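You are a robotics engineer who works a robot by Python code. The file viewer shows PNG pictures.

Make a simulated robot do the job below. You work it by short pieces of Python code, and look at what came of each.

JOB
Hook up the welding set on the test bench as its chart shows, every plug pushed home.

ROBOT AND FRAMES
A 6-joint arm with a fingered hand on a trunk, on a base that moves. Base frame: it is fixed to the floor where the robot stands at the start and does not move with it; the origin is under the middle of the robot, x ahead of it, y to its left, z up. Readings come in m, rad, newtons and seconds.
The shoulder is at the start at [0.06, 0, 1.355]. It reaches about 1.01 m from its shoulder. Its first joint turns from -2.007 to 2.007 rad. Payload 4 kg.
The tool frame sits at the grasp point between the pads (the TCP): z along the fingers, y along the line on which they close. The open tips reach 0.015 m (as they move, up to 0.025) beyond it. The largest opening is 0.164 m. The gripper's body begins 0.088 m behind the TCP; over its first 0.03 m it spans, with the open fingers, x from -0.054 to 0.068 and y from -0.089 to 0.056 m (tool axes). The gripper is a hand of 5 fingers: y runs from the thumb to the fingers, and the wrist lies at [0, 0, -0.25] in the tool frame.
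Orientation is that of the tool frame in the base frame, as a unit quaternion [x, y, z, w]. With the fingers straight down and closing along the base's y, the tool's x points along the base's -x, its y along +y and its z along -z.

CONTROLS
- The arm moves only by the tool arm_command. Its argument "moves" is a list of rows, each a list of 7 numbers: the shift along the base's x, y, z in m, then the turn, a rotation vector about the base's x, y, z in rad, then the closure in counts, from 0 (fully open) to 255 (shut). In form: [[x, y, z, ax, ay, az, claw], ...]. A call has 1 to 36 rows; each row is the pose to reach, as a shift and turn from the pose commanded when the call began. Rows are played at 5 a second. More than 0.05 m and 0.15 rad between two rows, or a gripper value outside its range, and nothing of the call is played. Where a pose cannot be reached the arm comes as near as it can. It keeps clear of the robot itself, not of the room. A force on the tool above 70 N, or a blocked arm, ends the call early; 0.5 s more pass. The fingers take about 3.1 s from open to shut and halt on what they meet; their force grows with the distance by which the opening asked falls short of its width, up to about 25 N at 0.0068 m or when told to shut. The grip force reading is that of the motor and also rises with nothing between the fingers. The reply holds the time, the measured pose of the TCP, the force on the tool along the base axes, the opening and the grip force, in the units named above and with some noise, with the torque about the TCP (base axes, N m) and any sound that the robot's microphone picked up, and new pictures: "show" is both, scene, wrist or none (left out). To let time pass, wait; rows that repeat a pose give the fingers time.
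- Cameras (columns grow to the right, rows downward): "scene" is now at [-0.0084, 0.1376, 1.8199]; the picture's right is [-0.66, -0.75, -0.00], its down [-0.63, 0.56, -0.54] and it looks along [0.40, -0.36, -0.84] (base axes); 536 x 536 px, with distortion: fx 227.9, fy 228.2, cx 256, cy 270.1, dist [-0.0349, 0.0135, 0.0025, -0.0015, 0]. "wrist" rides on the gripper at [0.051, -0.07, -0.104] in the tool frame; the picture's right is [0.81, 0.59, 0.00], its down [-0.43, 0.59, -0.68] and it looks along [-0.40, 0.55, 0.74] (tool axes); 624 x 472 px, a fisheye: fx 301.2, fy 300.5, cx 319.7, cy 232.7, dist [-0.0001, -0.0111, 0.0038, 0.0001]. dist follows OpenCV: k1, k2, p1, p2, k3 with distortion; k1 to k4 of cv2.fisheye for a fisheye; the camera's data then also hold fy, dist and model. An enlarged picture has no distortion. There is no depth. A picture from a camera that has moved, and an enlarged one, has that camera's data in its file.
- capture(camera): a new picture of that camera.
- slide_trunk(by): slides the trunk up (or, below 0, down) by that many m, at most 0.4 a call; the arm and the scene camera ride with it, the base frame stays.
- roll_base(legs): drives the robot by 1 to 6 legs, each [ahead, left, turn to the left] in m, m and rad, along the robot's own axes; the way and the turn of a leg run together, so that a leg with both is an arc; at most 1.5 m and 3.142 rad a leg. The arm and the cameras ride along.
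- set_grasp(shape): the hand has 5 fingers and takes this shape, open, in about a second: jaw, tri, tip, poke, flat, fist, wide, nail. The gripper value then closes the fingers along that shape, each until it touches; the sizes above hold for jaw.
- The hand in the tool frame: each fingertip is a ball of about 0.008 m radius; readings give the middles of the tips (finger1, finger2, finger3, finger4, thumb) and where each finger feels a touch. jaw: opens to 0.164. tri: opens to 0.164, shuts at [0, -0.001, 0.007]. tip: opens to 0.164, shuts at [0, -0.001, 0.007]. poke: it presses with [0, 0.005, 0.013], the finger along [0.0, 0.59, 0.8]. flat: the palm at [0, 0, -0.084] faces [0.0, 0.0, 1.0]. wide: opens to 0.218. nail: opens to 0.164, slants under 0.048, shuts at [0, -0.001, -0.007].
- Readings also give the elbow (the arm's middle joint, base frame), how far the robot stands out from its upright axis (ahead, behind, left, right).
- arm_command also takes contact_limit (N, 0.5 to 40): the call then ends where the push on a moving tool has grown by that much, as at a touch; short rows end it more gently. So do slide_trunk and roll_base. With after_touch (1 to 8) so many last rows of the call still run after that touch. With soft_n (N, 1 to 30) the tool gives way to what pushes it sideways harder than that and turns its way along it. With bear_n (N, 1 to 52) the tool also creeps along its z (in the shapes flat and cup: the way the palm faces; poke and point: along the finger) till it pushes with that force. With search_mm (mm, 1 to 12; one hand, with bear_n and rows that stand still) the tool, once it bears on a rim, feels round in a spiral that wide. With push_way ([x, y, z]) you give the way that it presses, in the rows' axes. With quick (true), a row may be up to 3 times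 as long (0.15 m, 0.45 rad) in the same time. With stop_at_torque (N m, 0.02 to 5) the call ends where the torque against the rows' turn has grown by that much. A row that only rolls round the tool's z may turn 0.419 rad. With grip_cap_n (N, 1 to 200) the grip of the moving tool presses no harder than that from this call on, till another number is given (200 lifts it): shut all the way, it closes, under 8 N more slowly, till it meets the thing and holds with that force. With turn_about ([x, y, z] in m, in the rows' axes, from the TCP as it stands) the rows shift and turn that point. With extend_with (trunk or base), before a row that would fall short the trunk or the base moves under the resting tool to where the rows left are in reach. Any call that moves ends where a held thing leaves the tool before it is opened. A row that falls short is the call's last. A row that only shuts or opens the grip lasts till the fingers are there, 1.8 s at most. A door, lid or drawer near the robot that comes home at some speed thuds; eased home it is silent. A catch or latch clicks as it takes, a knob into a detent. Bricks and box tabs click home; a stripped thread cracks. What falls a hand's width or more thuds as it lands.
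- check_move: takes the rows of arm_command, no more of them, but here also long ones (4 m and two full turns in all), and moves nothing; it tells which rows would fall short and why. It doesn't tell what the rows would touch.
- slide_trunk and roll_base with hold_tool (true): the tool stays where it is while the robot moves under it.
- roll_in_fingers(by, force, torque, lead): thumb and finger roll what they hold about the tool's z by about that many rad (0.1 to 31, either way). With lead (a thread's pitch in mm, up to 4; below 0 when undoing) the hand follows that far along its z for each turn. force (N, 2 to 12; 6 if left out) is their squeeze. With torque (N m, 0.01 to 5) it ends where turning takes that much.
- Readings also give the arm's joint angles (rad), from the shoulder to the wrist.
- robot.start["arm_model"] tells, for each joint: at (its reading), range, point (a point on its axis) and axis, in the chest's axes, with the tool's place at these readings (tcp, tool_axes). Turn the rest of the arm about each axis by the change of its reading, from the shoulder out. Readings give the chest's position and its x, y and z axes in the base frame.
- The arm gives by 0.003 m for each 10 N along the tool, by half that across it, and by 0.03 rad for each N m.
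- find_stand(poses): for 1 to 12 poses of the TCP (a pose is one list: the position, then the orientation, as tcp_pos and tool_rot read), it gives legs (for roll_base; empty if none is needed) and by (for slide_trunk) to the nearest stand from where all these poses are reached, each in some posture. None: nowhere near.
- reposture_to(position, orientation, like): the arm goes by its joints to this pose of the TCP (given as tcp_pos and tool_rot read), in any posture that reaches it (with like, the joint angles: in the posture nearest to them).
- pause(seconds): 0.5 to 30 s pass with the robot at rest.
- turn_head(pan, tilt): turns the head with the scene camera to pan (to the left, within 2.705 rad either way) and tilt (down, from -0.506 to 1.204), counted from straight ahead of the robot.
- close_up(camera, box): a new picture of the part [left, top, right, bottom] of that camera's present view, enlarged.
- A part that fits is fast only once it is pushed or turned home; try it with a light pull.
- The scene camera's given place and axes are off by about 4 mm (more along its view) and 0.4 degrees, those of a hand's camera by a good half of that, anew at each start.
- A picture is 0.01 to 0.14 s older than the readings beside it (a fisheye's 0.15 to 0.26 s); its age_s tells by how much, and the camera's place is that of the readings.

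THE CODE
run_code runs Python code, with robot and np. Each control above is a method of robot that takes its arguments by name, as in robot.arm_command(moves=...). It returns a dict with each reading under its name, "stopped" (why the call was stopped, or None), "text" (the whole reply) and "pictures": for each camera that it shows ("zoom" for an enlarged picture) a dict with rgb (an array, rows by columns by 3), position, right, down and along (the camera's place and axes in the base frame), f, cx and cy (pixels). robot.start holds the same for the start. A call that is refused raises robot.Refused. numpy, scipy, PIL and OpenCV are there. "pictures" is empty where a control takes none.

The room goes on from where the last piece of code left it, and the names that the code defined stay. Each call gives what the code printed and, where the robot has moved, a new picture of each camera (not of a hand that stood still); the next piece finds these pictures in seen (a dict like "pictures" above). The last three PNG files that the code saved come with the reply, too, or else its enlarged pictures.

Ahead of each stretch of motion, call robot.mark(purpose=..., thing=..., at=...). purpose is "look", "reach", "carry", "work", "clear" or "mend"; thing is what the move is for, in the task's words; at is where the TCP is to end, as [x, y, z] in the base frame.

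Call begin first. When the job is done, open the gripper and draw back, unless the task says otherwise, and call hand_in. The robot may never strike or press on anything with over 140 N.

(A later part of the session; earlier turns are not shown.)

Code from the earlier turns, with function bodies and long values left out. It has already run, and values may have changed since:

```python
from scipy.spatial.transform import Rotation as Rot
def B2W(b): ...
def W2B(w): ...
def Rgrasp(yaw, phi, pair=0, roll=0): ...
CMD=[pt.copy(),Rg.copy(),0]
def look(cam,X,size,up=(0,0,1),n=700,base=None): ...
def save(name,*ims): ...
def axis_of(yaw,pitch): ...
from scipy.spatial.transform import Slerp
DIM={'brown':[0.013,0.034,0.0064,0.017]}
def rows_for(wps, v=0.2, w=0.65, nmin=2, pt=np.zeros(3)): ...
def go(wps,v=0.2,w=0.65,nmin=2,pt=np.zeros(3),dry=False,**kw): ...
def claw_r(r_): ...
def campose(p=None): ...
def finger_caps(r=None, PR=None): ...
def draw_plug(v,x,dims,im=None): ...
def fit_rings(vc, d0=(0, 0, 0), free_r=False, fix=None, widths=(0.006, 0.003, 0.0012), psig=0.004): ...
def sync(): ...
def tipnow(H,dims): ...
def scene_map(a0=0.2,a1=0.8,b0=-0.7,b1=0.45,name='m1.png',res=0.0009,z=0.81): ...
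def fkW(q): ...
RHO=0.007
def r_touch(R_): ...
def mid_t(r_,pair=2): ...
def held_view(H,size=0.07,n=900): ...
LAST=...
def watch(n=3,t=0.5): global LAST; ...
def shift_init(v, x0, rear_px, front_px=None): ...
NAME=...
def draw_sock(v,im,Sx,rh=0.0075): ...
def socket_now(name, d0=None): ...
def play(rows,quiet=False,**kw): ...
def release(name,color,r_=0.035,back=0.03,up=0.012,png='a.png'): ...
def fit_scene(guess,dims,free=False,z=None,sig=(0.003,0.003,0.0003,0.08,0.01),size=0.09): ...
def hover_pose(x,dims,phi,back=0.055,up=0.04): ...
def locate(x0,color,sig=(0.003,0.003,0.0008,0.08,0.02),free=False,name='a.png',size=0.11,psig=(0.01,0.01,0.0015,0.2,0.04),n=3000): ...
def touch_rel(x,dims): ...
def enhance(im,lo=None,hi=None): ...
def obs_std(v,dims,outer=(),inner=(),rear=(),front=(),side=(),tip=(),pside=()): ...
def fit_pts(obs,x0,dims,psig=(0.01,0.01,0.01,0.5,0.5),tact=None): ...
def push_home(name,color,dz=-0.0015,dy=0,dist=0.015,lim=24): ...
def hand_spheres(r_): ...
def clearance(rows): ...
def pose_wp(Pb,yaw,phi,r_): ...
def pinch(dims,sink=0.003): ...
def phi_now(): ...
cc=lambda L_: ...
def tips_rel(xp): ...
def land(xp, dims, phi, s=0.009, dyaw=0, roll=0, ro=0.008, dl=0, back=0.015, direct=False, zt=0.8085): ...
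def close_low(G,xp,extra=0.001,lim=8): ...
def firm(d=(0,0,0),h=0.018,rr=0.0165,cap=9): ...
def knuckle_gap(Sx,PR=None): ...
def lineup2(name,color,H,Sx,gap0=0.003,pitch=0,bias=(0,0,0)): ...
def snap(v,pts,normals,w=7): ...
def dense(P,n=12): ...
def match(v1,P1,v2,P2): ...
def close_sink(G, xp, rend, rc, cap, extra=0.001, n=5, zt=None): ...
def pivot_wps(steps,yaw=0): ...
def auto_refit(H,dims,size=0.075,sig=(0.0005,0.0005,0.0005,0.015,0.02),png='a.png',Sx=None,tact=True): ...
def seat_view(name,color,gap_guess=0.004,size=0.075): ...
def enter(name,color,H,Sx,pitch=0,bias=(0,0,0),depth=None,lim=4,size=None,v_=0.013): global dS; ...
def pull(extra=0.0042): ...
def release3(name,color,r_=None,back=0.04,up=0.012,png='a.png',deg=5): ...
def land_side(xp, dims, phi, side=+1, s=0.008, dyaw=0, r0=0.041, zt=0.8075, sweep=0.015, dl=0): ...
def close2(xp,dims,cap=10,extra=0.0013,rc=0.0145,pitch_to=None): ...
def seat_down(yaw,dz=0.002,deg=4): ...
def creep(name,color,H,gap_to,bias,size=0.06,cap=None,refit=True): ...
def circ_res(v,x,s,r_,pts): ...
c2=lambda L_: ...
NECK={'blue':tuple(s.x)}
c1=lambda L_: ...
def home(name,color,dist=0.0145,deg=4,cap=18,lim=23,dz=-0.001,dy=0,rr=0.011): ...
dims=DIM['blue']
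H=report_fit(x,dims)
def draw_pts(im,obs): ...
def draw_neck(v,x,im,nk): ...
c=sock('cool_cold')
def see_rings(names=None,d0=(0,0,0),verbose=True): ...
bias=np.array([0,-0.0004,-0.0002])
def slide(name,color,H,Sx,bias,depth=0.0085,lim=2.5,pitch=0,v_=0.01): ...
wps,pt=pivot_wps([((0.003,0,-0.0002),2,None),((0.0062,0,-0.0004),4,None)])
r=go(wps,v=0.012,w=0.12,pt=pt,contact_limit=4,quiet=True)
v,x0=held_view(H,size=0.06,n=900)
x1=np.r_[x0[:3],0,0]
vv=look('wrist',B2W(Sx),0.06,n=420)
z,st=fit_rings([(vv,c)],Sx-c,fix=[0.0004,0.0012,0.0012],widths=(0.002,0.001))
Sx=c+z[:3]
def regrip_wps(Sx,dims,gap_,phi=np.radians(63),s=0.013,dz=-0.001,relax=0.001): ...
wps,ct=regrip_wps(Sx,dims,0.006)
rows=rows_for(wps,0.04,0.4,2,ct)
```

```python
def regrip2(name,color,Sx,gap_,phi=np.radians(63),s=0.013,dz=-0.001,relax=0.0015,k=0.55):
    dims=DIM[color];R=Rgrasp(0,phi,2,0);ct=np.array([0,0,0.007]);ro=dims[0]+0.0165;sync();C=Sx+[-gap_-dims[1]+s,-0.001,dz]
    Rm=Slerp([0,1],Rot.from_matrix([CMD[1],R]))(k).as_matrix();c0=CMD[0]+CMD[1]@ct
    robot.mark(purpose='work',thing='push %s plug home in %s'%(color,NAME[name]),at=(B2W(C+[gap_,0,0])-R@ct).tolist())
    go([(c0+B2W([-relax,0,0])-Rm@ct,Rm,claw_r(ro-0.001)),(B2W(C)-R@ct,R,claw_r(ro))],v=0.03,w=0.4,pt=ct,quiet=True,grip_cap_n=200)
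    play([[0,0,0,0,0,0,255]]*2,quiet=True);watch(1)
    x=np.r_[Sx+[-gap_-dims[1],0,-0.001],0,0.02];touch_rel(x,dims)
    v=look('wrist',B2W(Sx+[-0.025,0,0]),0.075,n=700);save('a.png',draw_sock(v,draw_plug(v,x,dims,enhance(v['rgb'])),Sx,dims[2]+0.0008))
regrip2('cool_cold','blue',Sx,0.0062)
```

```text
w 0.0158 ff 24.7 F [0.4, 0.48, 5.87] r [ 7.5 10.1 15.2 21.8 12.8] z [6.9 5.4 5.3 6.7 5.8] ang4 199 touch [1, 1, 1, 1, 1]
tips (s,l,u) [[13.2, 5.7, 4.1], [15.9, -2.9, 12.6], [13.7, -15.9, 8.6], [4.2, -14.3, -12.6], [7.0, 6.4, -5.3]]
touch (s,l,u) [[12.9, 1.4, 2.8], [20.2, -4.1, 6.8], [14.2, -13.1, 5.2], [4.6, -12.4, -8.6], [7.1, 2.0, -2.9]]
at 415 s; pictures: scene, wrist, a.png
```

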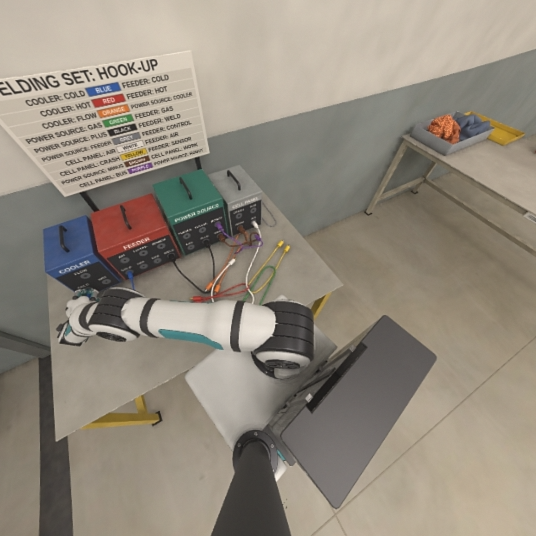

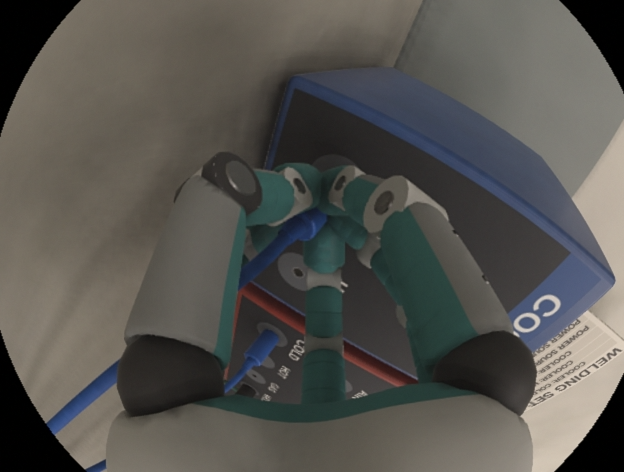

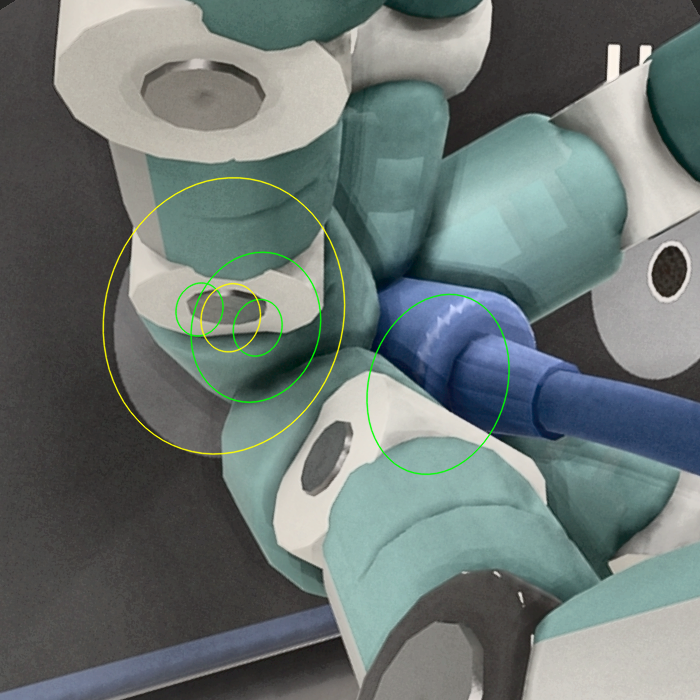

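```python
watch(1)
Sx=socket_now('cool_cold');v=look('wrist',B2W(Sx+[-0.035,-0.005,0]),0.06,n=1000);v['tool']=campose();v['caps']=finger_caps();save('a.png',enhance(v['rgb']))
P,R=campose();print([(1000*(W2B(P+R@np.array(t))-Sx)).round(1) for t in LAST['touch']])
```

```text
w 0.0158 ff 25.0 F [0.76, 0.36, 6.17] r [ 7.  10.1 15.2 21.8 12.8] z [7.  5.4 5.3 6.7 5.8] ang4 199 touch [1, 1, 1, 1, 1]
rings shift [-0.0006  0.0043  0.0004] {'cool_cold': (21, 0.06), 'cool_hot': (48, 0.03)}
own ring [-0.0006  0.0043  0.0005] [(21, 0.02)]
[array([-26.6,   3.5,   3.1]), array([-19.2,  -2.7,   6.9]), array([-25.1, -11.5,   4.3]), array([-35.7, -10.9,  -9.1]), array([-33.1,   3.3,  -4.2])]
at 416 s; pictures: scene, wrist, a.png
```

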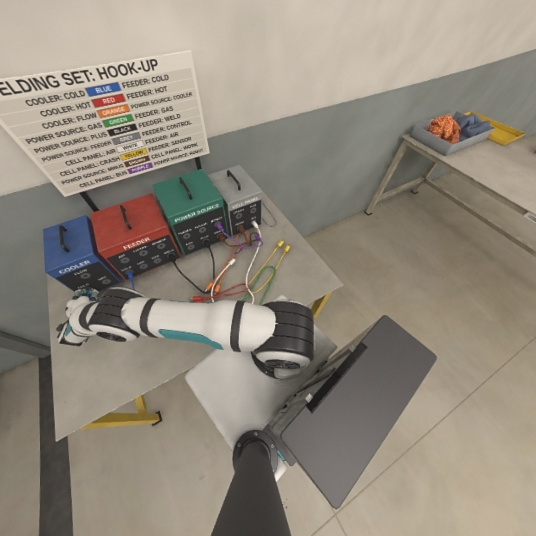

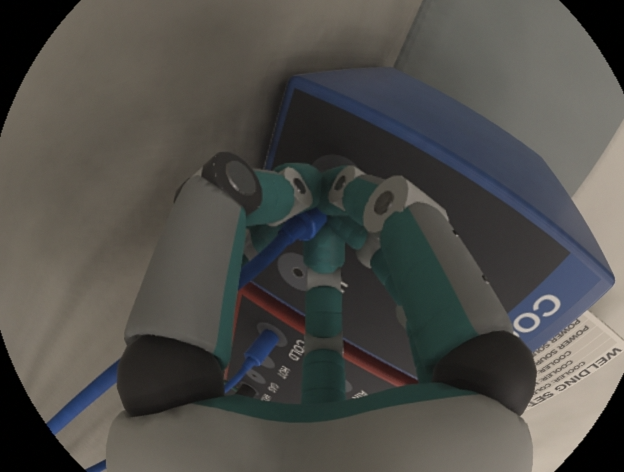

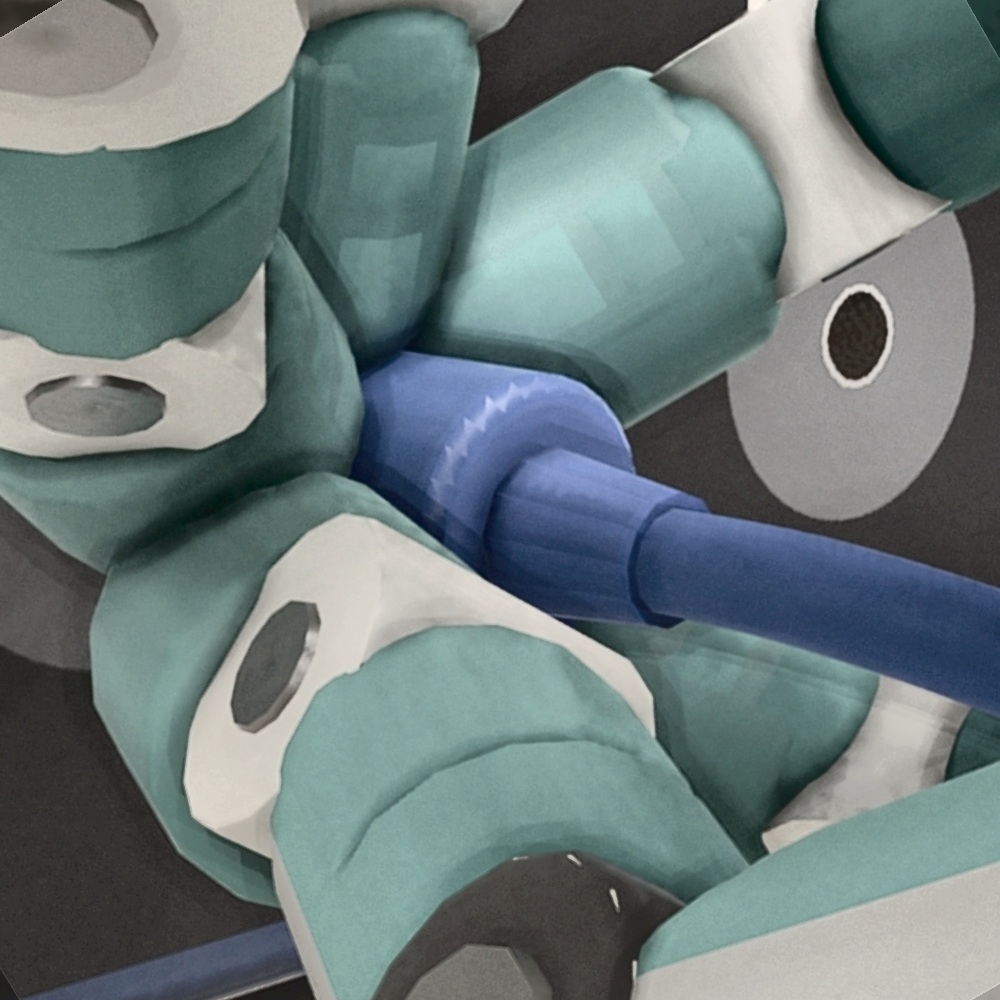

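```python
side=snap(v,[(420,354),(460,360),(500,366),(540,373)],(0.15,-1),w=5)
outer=snap(v,[(580,383),(608,408),(626,437),(633,465)],[(0.45,-0.9),(0.75,-0.65),(0.92,-0.35),(1,-0.1)],w=6)
rear=[(520,392),(490,408),(462,438),(443,472),(436,505)]
neck=snap(v,[(660,506),(637,532),(628,570),(634,602),(652,621)],[(-0.5,-0.85),(-0.9,-0.45),(-1,0),(-0.9,0.4),(-0.5,0.85)],w=6)
obs=obs_std(v,dims,outer=outer,rear=rear,side=side)+[(v,('c',)+NECK['blue'],neck)]
x=fit_pts(obs,shift_init(v,np.r_[Sx+[-0.04,-0.005,-0.002],0.1,0.03],(535,515)),dims)
print('rear-S',x[:3]-Sx,np.degrees(x[3:]),'tip-S',x[:3]+0.048*W2B(axis_of(*x[3:]))-Sx);touch_rel(x,dims)
save('a.png',draw_sock(v,draw_pts(draw_neck(v,x,draw_plug(v,x,dims,enhance(v['rgb'])),NECK['blue']),obs),Sx,0.0042))
```

```text
rms 0.40 sd [0.001  0.0009 0.0002 0.0088 0.0075]
rear-S [-0.04   -0.0042 -0.0009] [2.499  0.2801] tip-S [ 0.0079 -0.0021 -0.0006]
tips (s,l,u) [[14.4, 9.7, 5.6], [16.2, 1.8, 13.2], [13.4, -11.1, 9.2], [4.3, -9.1, -12.1], [8.0, 11.4, -4.8]]
touch (s,l,u) [[13.8, 7.1, 3.8], [20.9, 0.5, 7.6], [14.6, -7.9, 5.0], [4.0, -6.9, -8.2], [7.2, 7.2, -3.4]]
at 416 s; pictures: a.png
```

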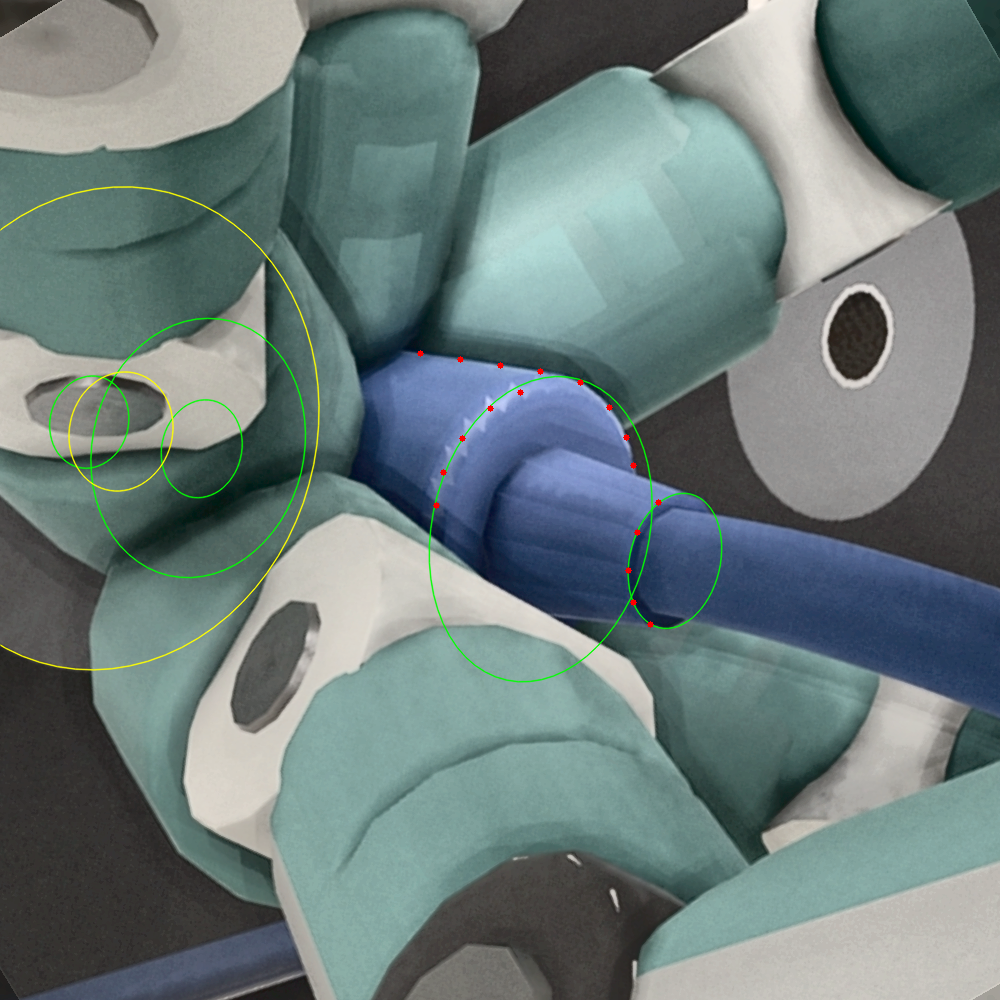

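```python
sync();ok=push_home('cool_cold','blue',dz=0.0,dy=0.002,dist=0.017,lim=25);watch(1)
v=look('wrist',B2W(Sx+[-0.025,0,0]),0.075,n=700);save('a.png',draw_sock(v,draw_plug(v,np.r_[Sx+[-0.034,0,0],0,0],dims,enhance(v['rgb'])),Sx,dims[2]+0.0008))
```

```text
>> heard: snap
push F [-16.4946  -2.2755   8.7   ] advanced [0.0091 0.0033 0.0015] snap
w 0.016 ff 25.1 F [-16.91, 2.09, 8.02] r [ 5.6  8.1 15.1 23.  13.4] z [4.5 4.6 5.3 6.8 3.6] ang4 205 touch [1, 1, 1, 1, 1]
at 418 s; pictures: scene, wrist, a.png
```

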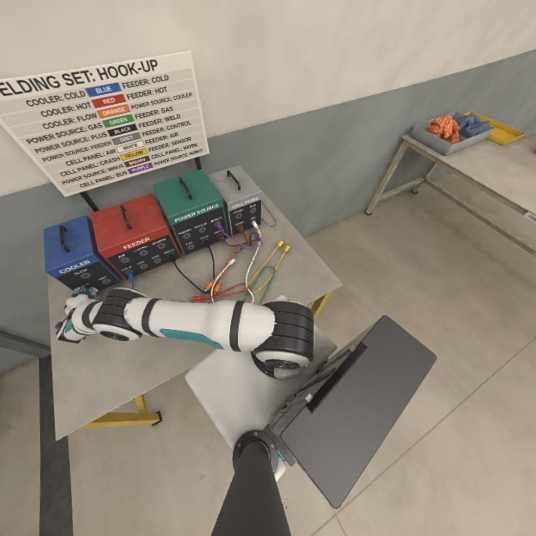

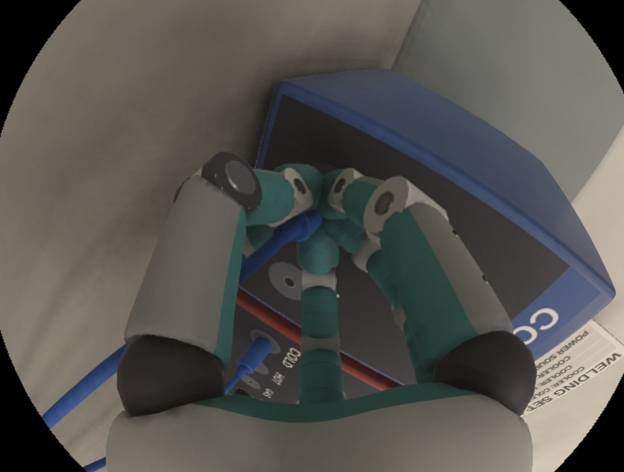

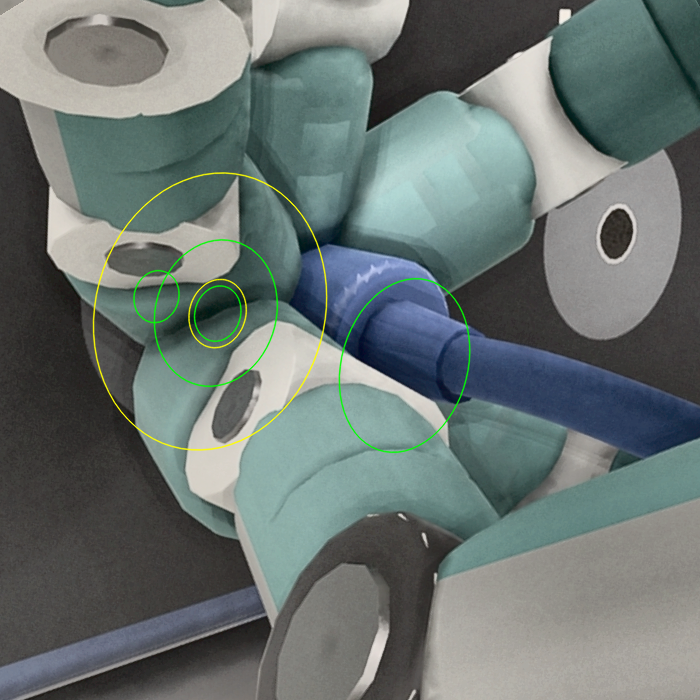

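```python
pull()
print(LAST['touch'])
if W2B(LAST['wrist_force'])[0]>2:
    x,fr,im=release('cool_cold','blue',r_=0.033)
    L=scene_map(0.2,0.8,-0.7,0.45)
```

```text
pull F [ 6.0293 -0.422   6.1   ]
[[0.002, -0.0017, 0.0058], [0.0008, 0.0058, 0.0095], [-0.01, 0.0084, 0.0079], [-0.0174, -0.0073, 0.0047], [-0.0039, -0.0088, 0.0037]]
w 0.0512 ff 0.0 F [0.26, 0.26, 0.0] r [32.9 32.5 33.  33.6 33.5] z [6.1 6.6 7.  6.8 6.9] ang4 198 touch []
rings shift [-0.0014  0.0046  0.0026] {'cool_cold': (40, 0.09), 'cool_hot': (47, 0.03)}
n 39 med err mm 0.02
cool_cold blue front of body minus socket [ 0.0006 -0.0008 -0.0005] angles [0.3307 1.2824]
at 422 s; pictures: scene, wrist, a.png, m1.png
```

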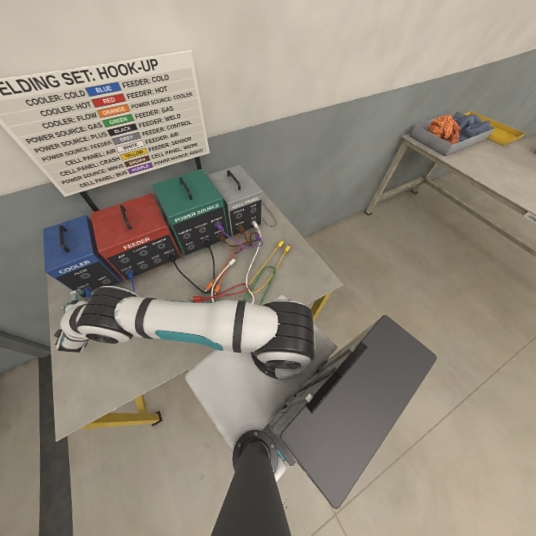

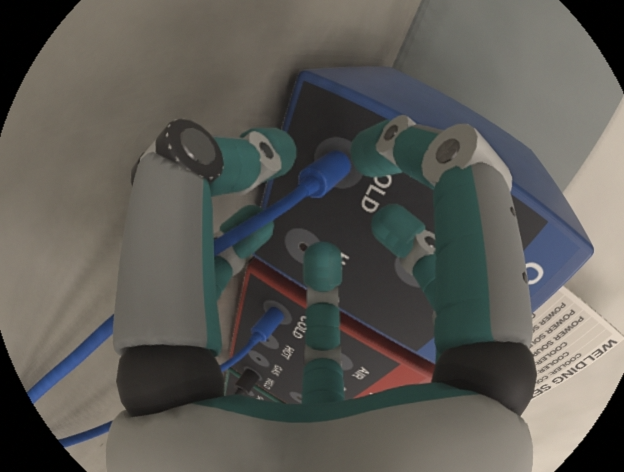

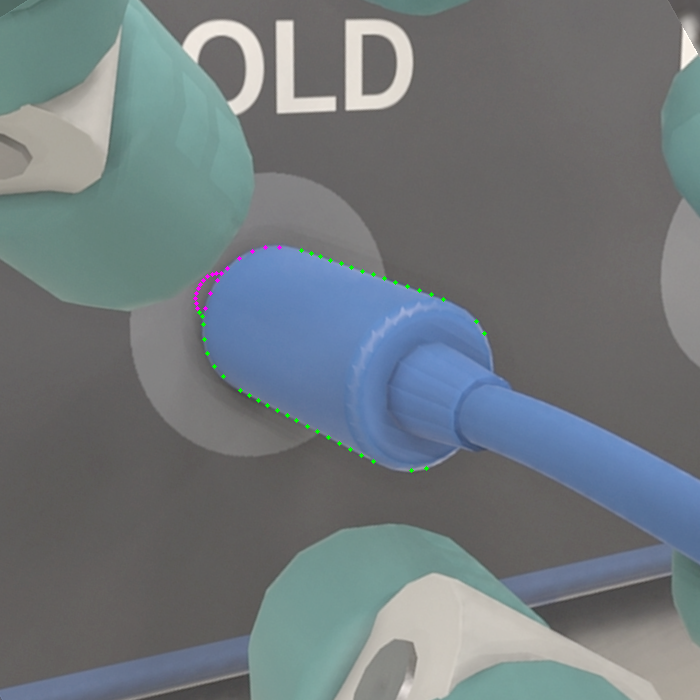

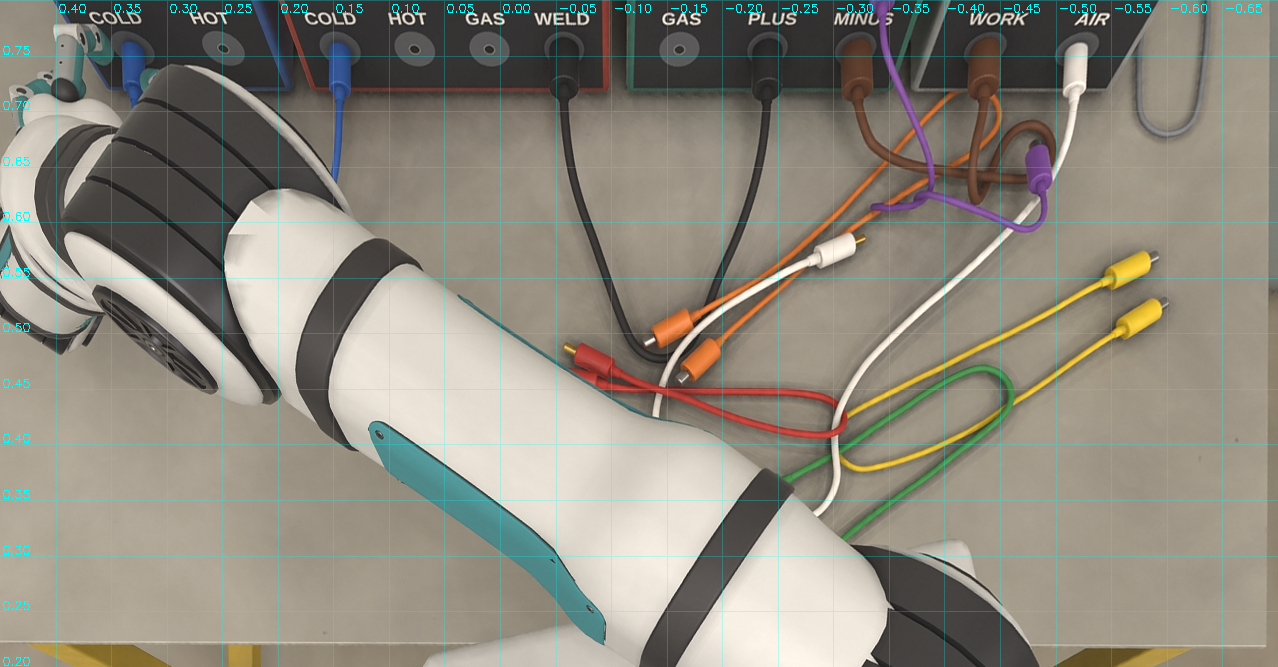

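```python
L=scene_map(0.30,0.60,-0.40,0.0,name='m1.png',res=0.0003)
```

```text
at 422 s; pictures: m1.png
```

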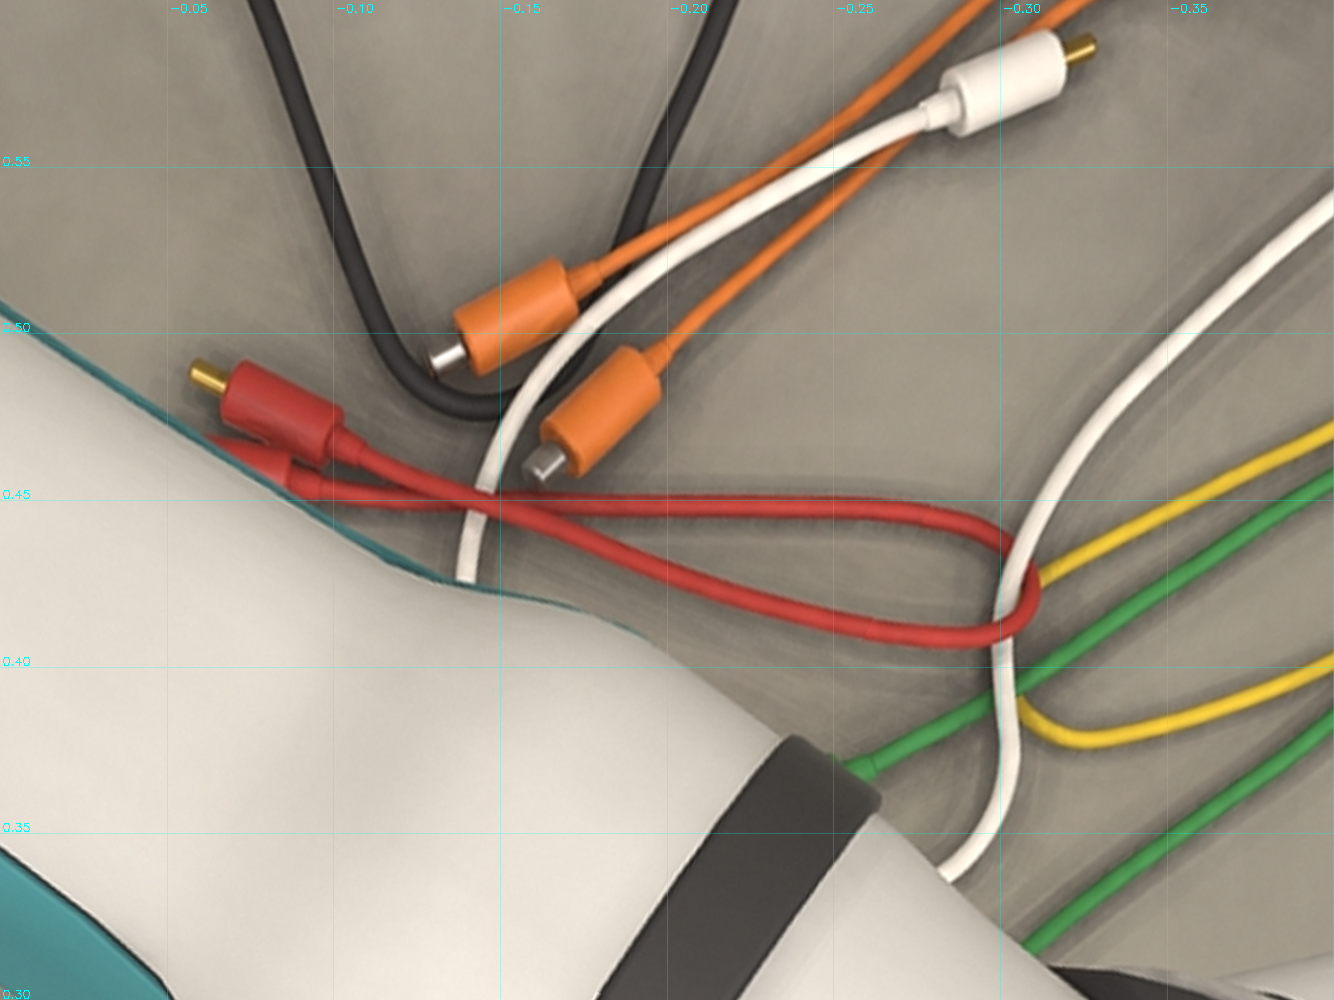

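```python
dims=DIM['red'];NECK['red']=NECK['green']=NECK['white']=NECK['blue']
xs,dm,im=fit_scene((0.476,-0.085,66),dims,sig=(0.002,0.002,0.001,0.06,0.05));print(xs,np.degrees(xs[3:]));save('a.png',im)
xs[:2]+=[-0.002,0.002];phi=np.radians(47);sync()
hp=hover_pose(xs,dims,phi,back=0.04,up=0.045);print(W2B(CMD[0]+CMD[1]@mid_t(0.033)),W2B(hp[0]))
wps=[pose_wp([0.615,0.305,0.89],3,56,0.031),pose_wp([0.54,0.15,0.93],25,49,0.03),pose_wp([0.47,-0.07,0.90],58,47,0.03),hp]
rows=go(wps,dry=True);print(clearance(rows).min(0))
```

```text
n 72 med err mm 0.08
[ 0.4689 -0.0995  0.8082  1.0529 -0.0744] [60.3249 -4.2602]
[0.6499 0.3148 0.8463] [ 0.4566 -0.1154  0.8788]
rows 15 maxerr 3.1296416836536945e-06 margins [1.1919 0.9428 0.1342 1.3769 0.5675 2.3106] min|q6| 0.5572591372431095 end [ 0.4018  0.8282  2.3756 -1.1856 -0.8463  0.5503]
[0.0416 0.0329]
at 422 s; pictures: a.png
```

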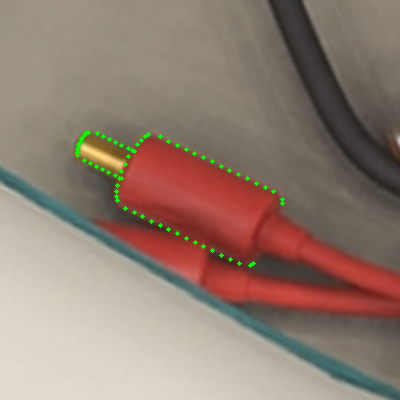

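```python
robot.mark(purpose='reach',thing='first red plug',at=(hp[0]+0.04*axis_of(xs[3],0)+[0,0,-0.045]).tolist())
go(wps,v=0.2,w=0.65,quiet=True,grip_cap_n=200);watch(1)
xs2=xs.copy();xs2[2]=0.8115;xs2[4]=-0.05
xp,v=locate(xs2,'red',sig=(0.003,0.003,0.002,0.08,0.06),psig=(0.01,0.01,0.004,0.2,0.1),size=0.13)
L=scene_map(0.35,0.60,-0.25,0.05,name='m1.png',res=0.0003)
```

```text
w 0.0541 ff 0.0 F [-0.16, -0.38, 0.08] r [35.7 34.6 34.7 35.7 36.6] z [6.3 7.5 7.3 7.4 6.5] ang4 197 touch []
n 46 med err mm 0.04
red [ 0.4646 -0.0989  0.8101] [62.2772 -1.5373] [0.009  0.034  0.0034 0.014 ]
at 427 s; pictures: scene, wrist, a.png, m1.png
```

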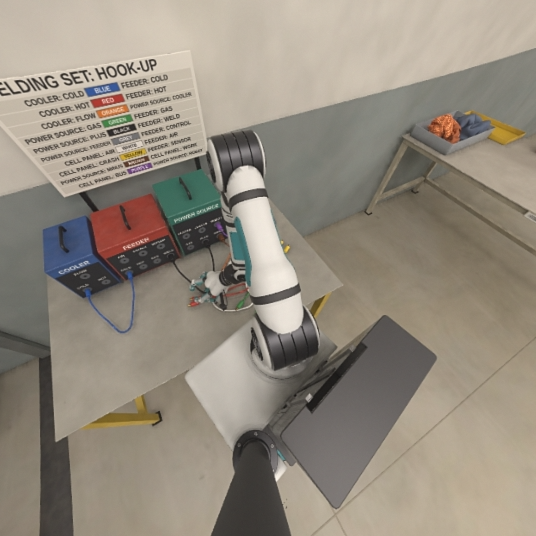

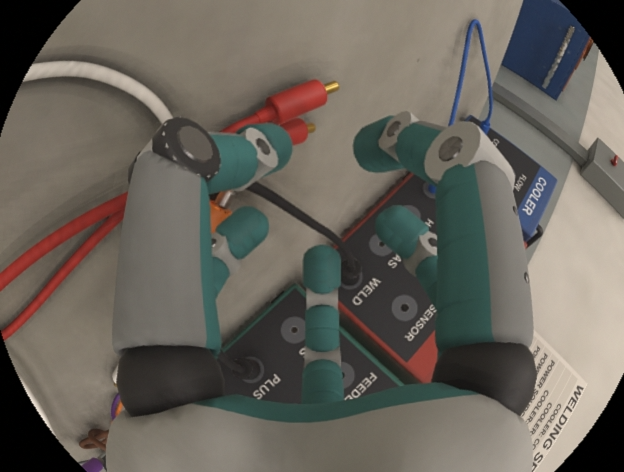

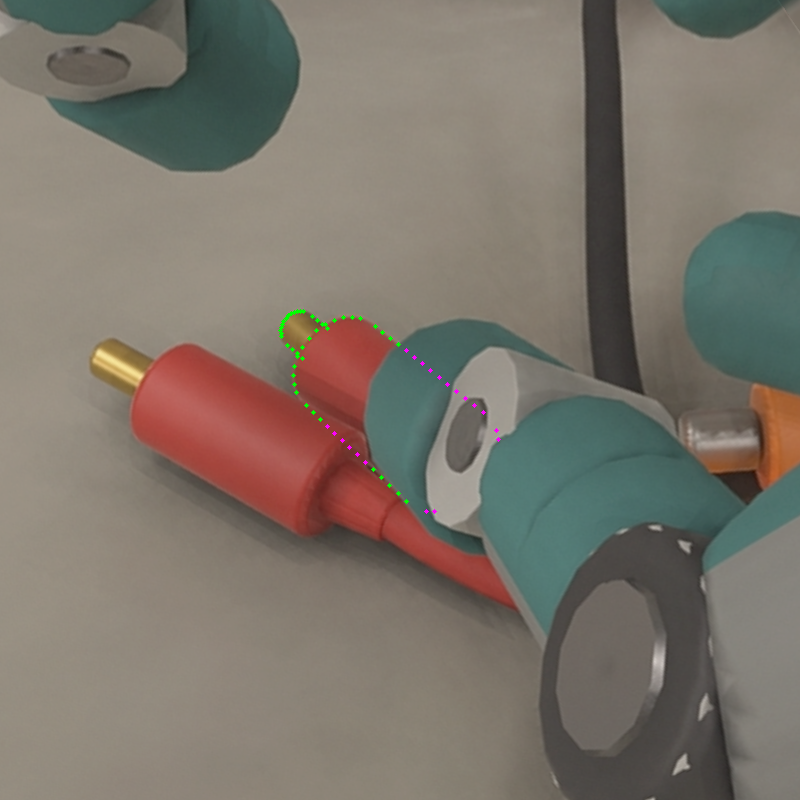

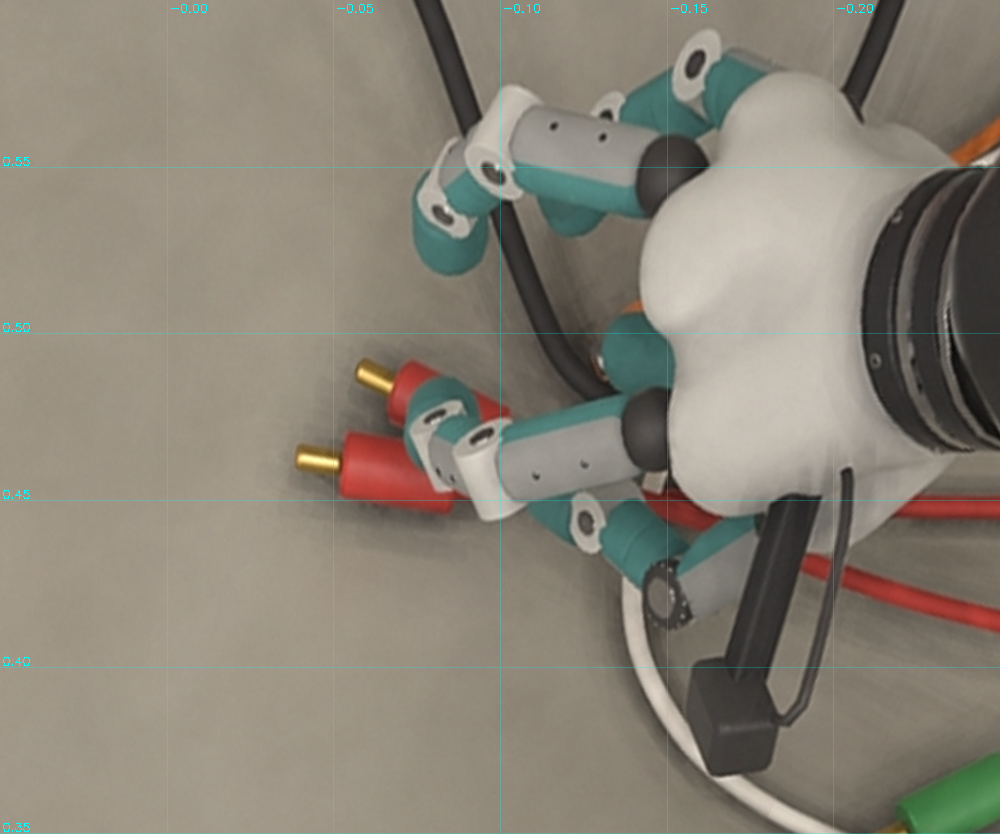

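```python
xA=xp.copy()
xB0=np.r_[0.455,-0.085,0.8095,np.radians(83),0]
xB,vB=locate(xB0,'red',sig=(0.003,0.003,0.0005,0.06,0.02),size=0.13,name='b.png')
P,R=campose()
for a,b,rad in finger_caps()[9:]:print((1000*a).round(1),(1000*b).round(1),rad)
def foot(xp,dims,phi,s=0.0085,ro=0.006,dyaw=0,zt=0.8095,r_=None):
    rt=r_touch(dims[0]);r_=r_ or rt+ro;R=Rgrasp(xp[3]+dyaw,phi,2);f=W2B(axis_of(xp[3],0));fh=W2B(axis_of(xp[3]+dyaw,0))
    M=xp[:3]+s*f-0.809*(r_-rt)*np.cos(phi)*fh;M[2]=zt;p=B2W(M)-R@mid_t(r_);S_=hand_spheres(r_);Pts=W2B(p+S_[:,:3]@R.T)
    k=Pts[:,2]-S_[:,3]<0.818;return np.c_[Pts[k],S_[k,3]]
print(foot(xA,dims,phi).round(4));print(r_touch(0.009),RHO)
```

```text
n 68 med err mm 0.04
red [ 0.4536 -0.0844  0.8084] [84.1122  6.3015] [0.009  0.034  0.0034 0.014 ]
[-43.7 -14.2 -89. ] [-64.1 -20.8 -37.5] 0.0125
[-64.1 -20.8 -37.5] [-45.5 -14.3  -3.8] 0.012
[-45.5 -14.3  -3.8] [-34.1 -10.6   7.4] 0.0115
[ -0. -46. -89.] [ -0.  -67.8 -37.6] 0.0125
[ -0.  -67.8 -37.6] [ -0.1 -48.5  -4.8] 0.012
[ -0.1 -48.5  -4.8] [ -0.1 -36.6   6.5] 0.0115
[[ 0.478  -0.157   0.8201  0.0125]
 [ 0.478  -0.157   0.8201  0.012 ]
 [ 0.4838 -0.1199  0.8098  0.012 ]
 [ 0.4838 -0.1199  0.8098  0.0115]
 [ 0.4843 -0.1034  0.8095  0.0115]
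 [ 0.4092 -0.1208  0.8201  0.0125]
 [ 0.4092 -0.1208  0.8201  0.012 ]
 [ 0.4365 -0.095   0.8098  0.012 ]
 [ 0.4365 -0.095   0.8098  0.0115]
 [ 0.4498 -0.0852  0.8095  0.0115]]
0.027220142905750255 0.007
at 427 s; pictures: b.png
```

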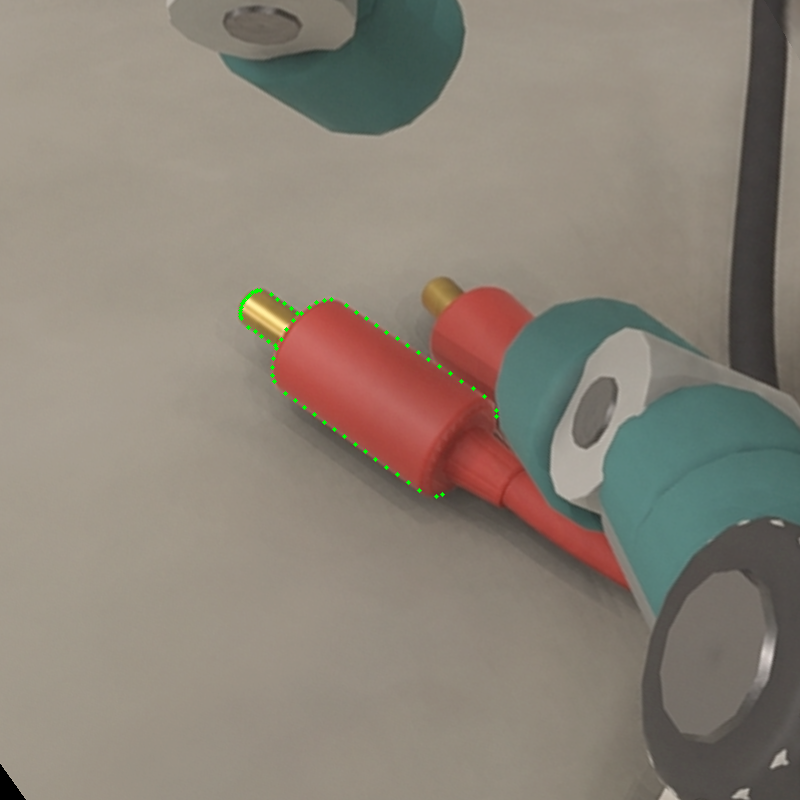

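```python
def f4_wp(Pb,yaw,phi,r_,k=3):
    R=Rgrasp(np.radians(yaw),np.radians(phi),2);ang=np.radians([-18,54,126,198,270][k]);t=np.array([r_*np.cos(ang),r_*np.sin(ang),0.007]);return (B2W(Pb)-R@t,R,claw_r(r_))
sync();r_=0.037;t4=np.array([r_*np.cos(np.radians(198)),r_*np.sin(np.radians(198)),0.007])
robot.mark(purpose='reach',thing='red plug: slide it clear of its mate',at=f4_wp([0.402,-0.066,0.8165],80,45,r_)[0].tolist())
go([f4_wp([0.469,-0.072,0.845],60,43,r_),f4_wp([0.4665,-0.064,0.832],60,42,r_)],v=0.07,w=0.4,pt=t4,quiet=True,grip_cap_n=4)
r=go([f4_wp([0.463,-0.064,0.8265],60,42,r_),f4_wp([0.451,-0.063,0.820],61,42,r_),f4_wp([0.435,-0.064,0.8165],67,43,r_),f4_wp([0.402,-0.066,0.8165],80,45,r_)],v=0.025,w=0.3,pt=t4,contact_limit=5,quiet=True)
if r['stopped']:sync()
watch(1);P,R=campose();print([W2B(P+R@np.array(t)).round(4) for t in LAST['fingertips'][3:]])
L=scene_map(0.30,0.58,-0.33,0.05,name='m1.png',res=0.0003)
```

```text
STOPPED stopped in row 7: the force on the tool changed by as much as was asked; the commanded pose now lies on the row's line, as far along as the tool got
w 0.0557 ff 0.1 F [1.32, 0.27, 5.25] r [35.7 36.2 36.5 36.3 36.6] z [6.3 7.3 7.  5.1 6.5] ang4 198 touch [0, 0, 0, 1, 0]
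[array([ 0.4479, -0.0651,  0.8216]), array([ 0.4101, -0.0454,  0.8201])]
at 432 s; pictures: scene, wrist, m1.png
```

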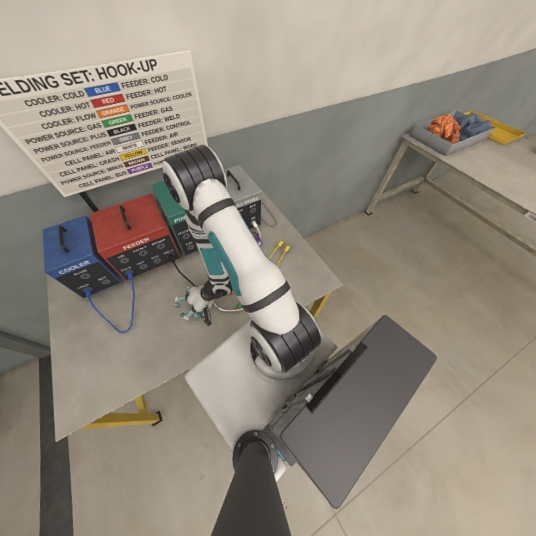

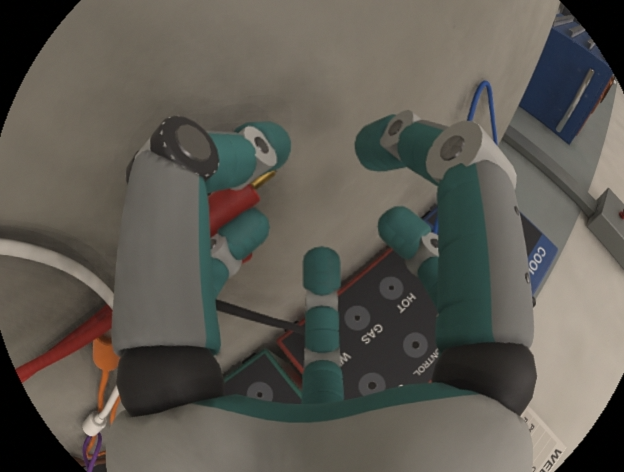

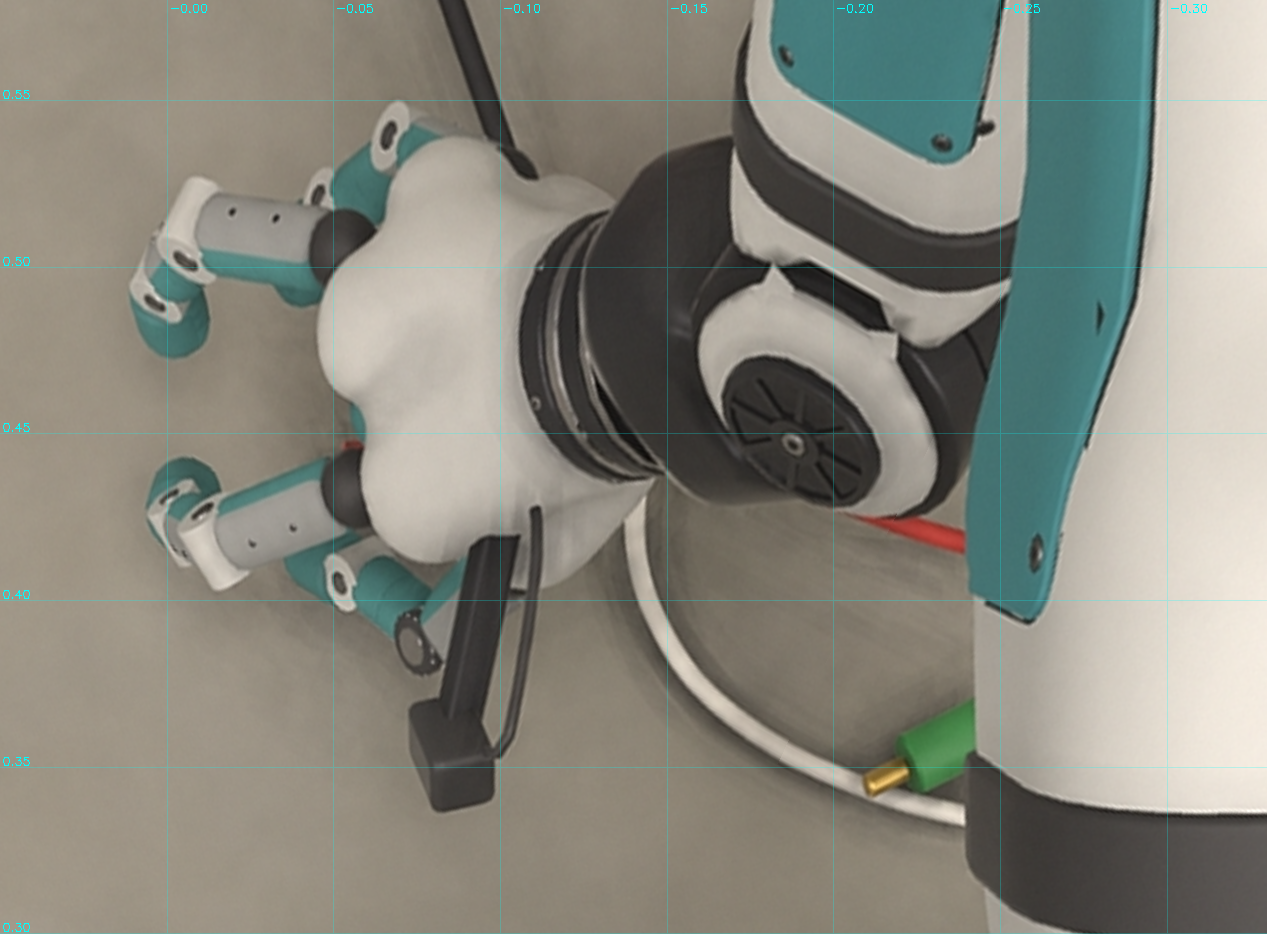

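```python
P,R=campose();print(W2B(P+R@np.array(LAST['touch'][3])),W2B(LAST['wrist_force']))
v=look('wrist',B2W([0.44,-0.085,0.81]),0.11,n=900);save('a.png',enhance(v['rgb']))
xB2,vB=locate(np.r_[0.437,-0.087,0.809,np.radians(88),0.05],'red',sig=(0.004,0.003,0.0005,0.1,0.04),size=0.11,name='b.png')
```

```text
[ 0.4442 -0.0852  0.8162] [0.8274 0.8974 7.5   ]
n 23 med err mm 0.02
red [ 0.4409 -0.0861  0.8077] [96.8917 -0.8656] [0.009  0.034  0.0034 0.014 ]
at 432 s; pictures: a.png, b.png
```

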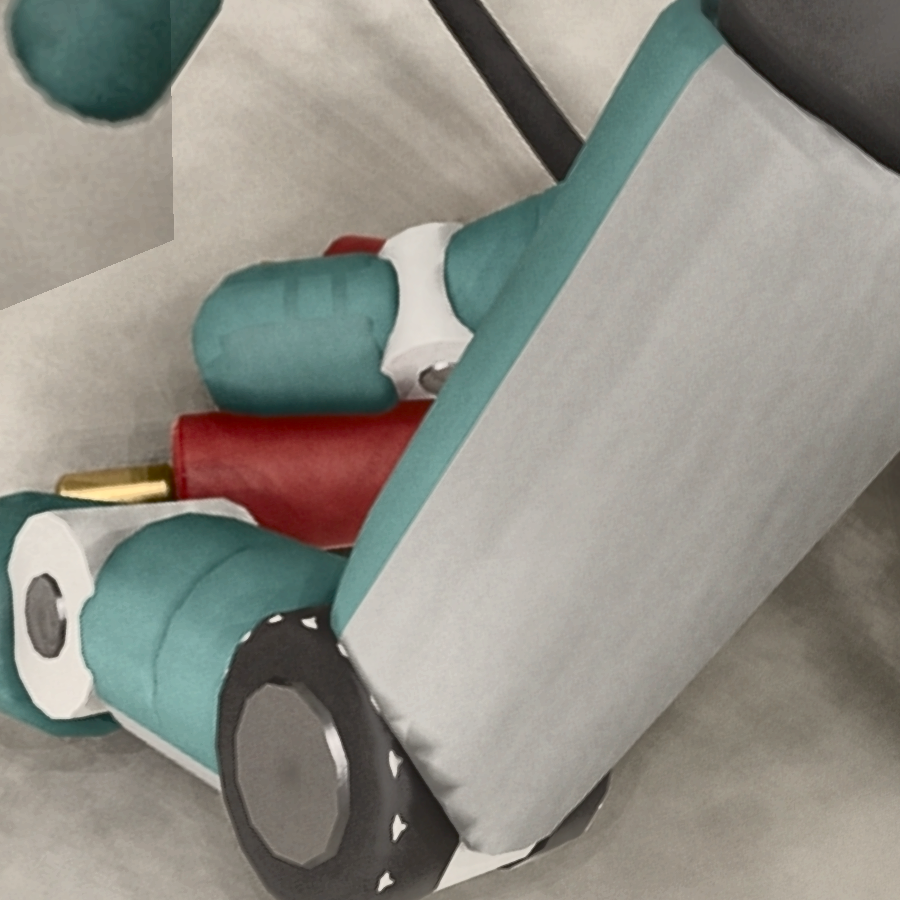

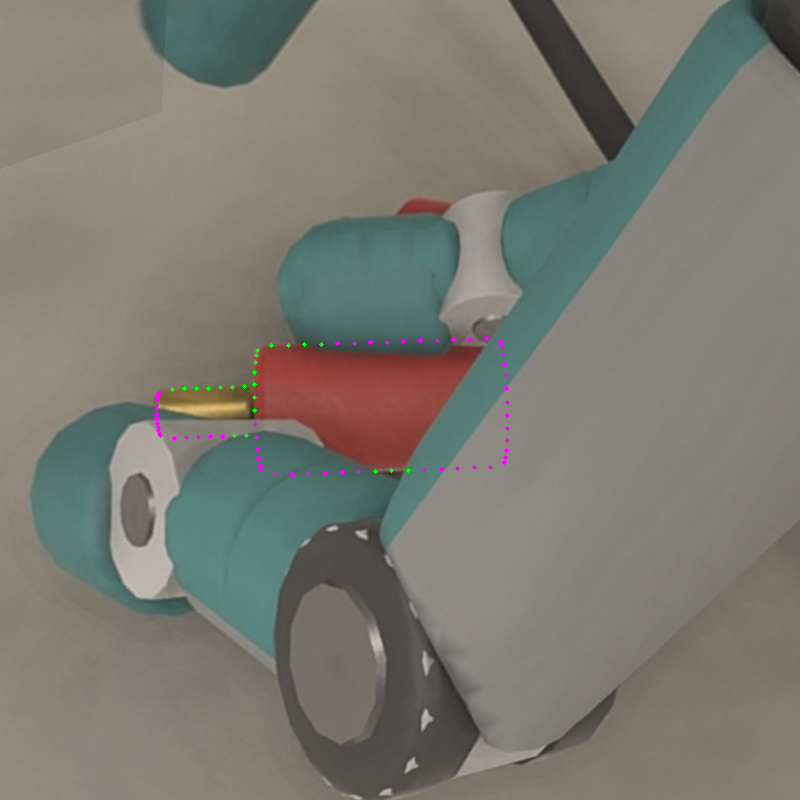

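```python
sync();print(W2B(CMD[0]+CMD[1]@t4))
r=go([f4_wp([0.4535,-0.065,0.8195],62,42,r_),f4_wp([0.451,-0.065,0.8155],63,42,r_),f4_wp([0.435,-0.066,0.8145],69,43,r_),f4_wp([0.402,-0.068,0.8145],82,44,r_)],v=0.025,w=0.3,pt=t4,contact_limit=5,quiet=True)
if r['stopped']:sync()
watch(1);P,R=campose();print([W2B(P+R@np.array(t)).round(4) for t in LAST['fingertips'][3:]],[None if t is None else W2B(P+R@np.array(t)).round(4) for t in LAST.get('touch') or []])
v=look('wrist',W2B(P+R@mid_t(r_))*0+B2W(W2B(P+R@mid_t(r_))+[0,-0.01,-0.005]),0.11,n=900);save('a.png',enhance(v['rgb']))
L=scene_map(0.30,0.58,-0.33,0.05,name='m1.png',res=0.0003)
```

```text
[ 0.4489 -0.0645  0.8199]
STOPPED stopped in row 4: the force on the tool changed by as much as was asked; the commanded pose now lies on the row's line, as far along as the tool got
w 0.056 ff 0.1 F [-0.26, -0.14, 0.51] r [35.7 36.2 36.5 36.  36.6] z [6.3 7.3 7.  6.6 6.5] ang4 198 touch []
[array([ 0.4537, -0.0661,  0.8214]), array([ 0.4154, -0.047 ,  0.8209])] []
at 434 s; pictures: scene, wrist, a.png, m1.png
```

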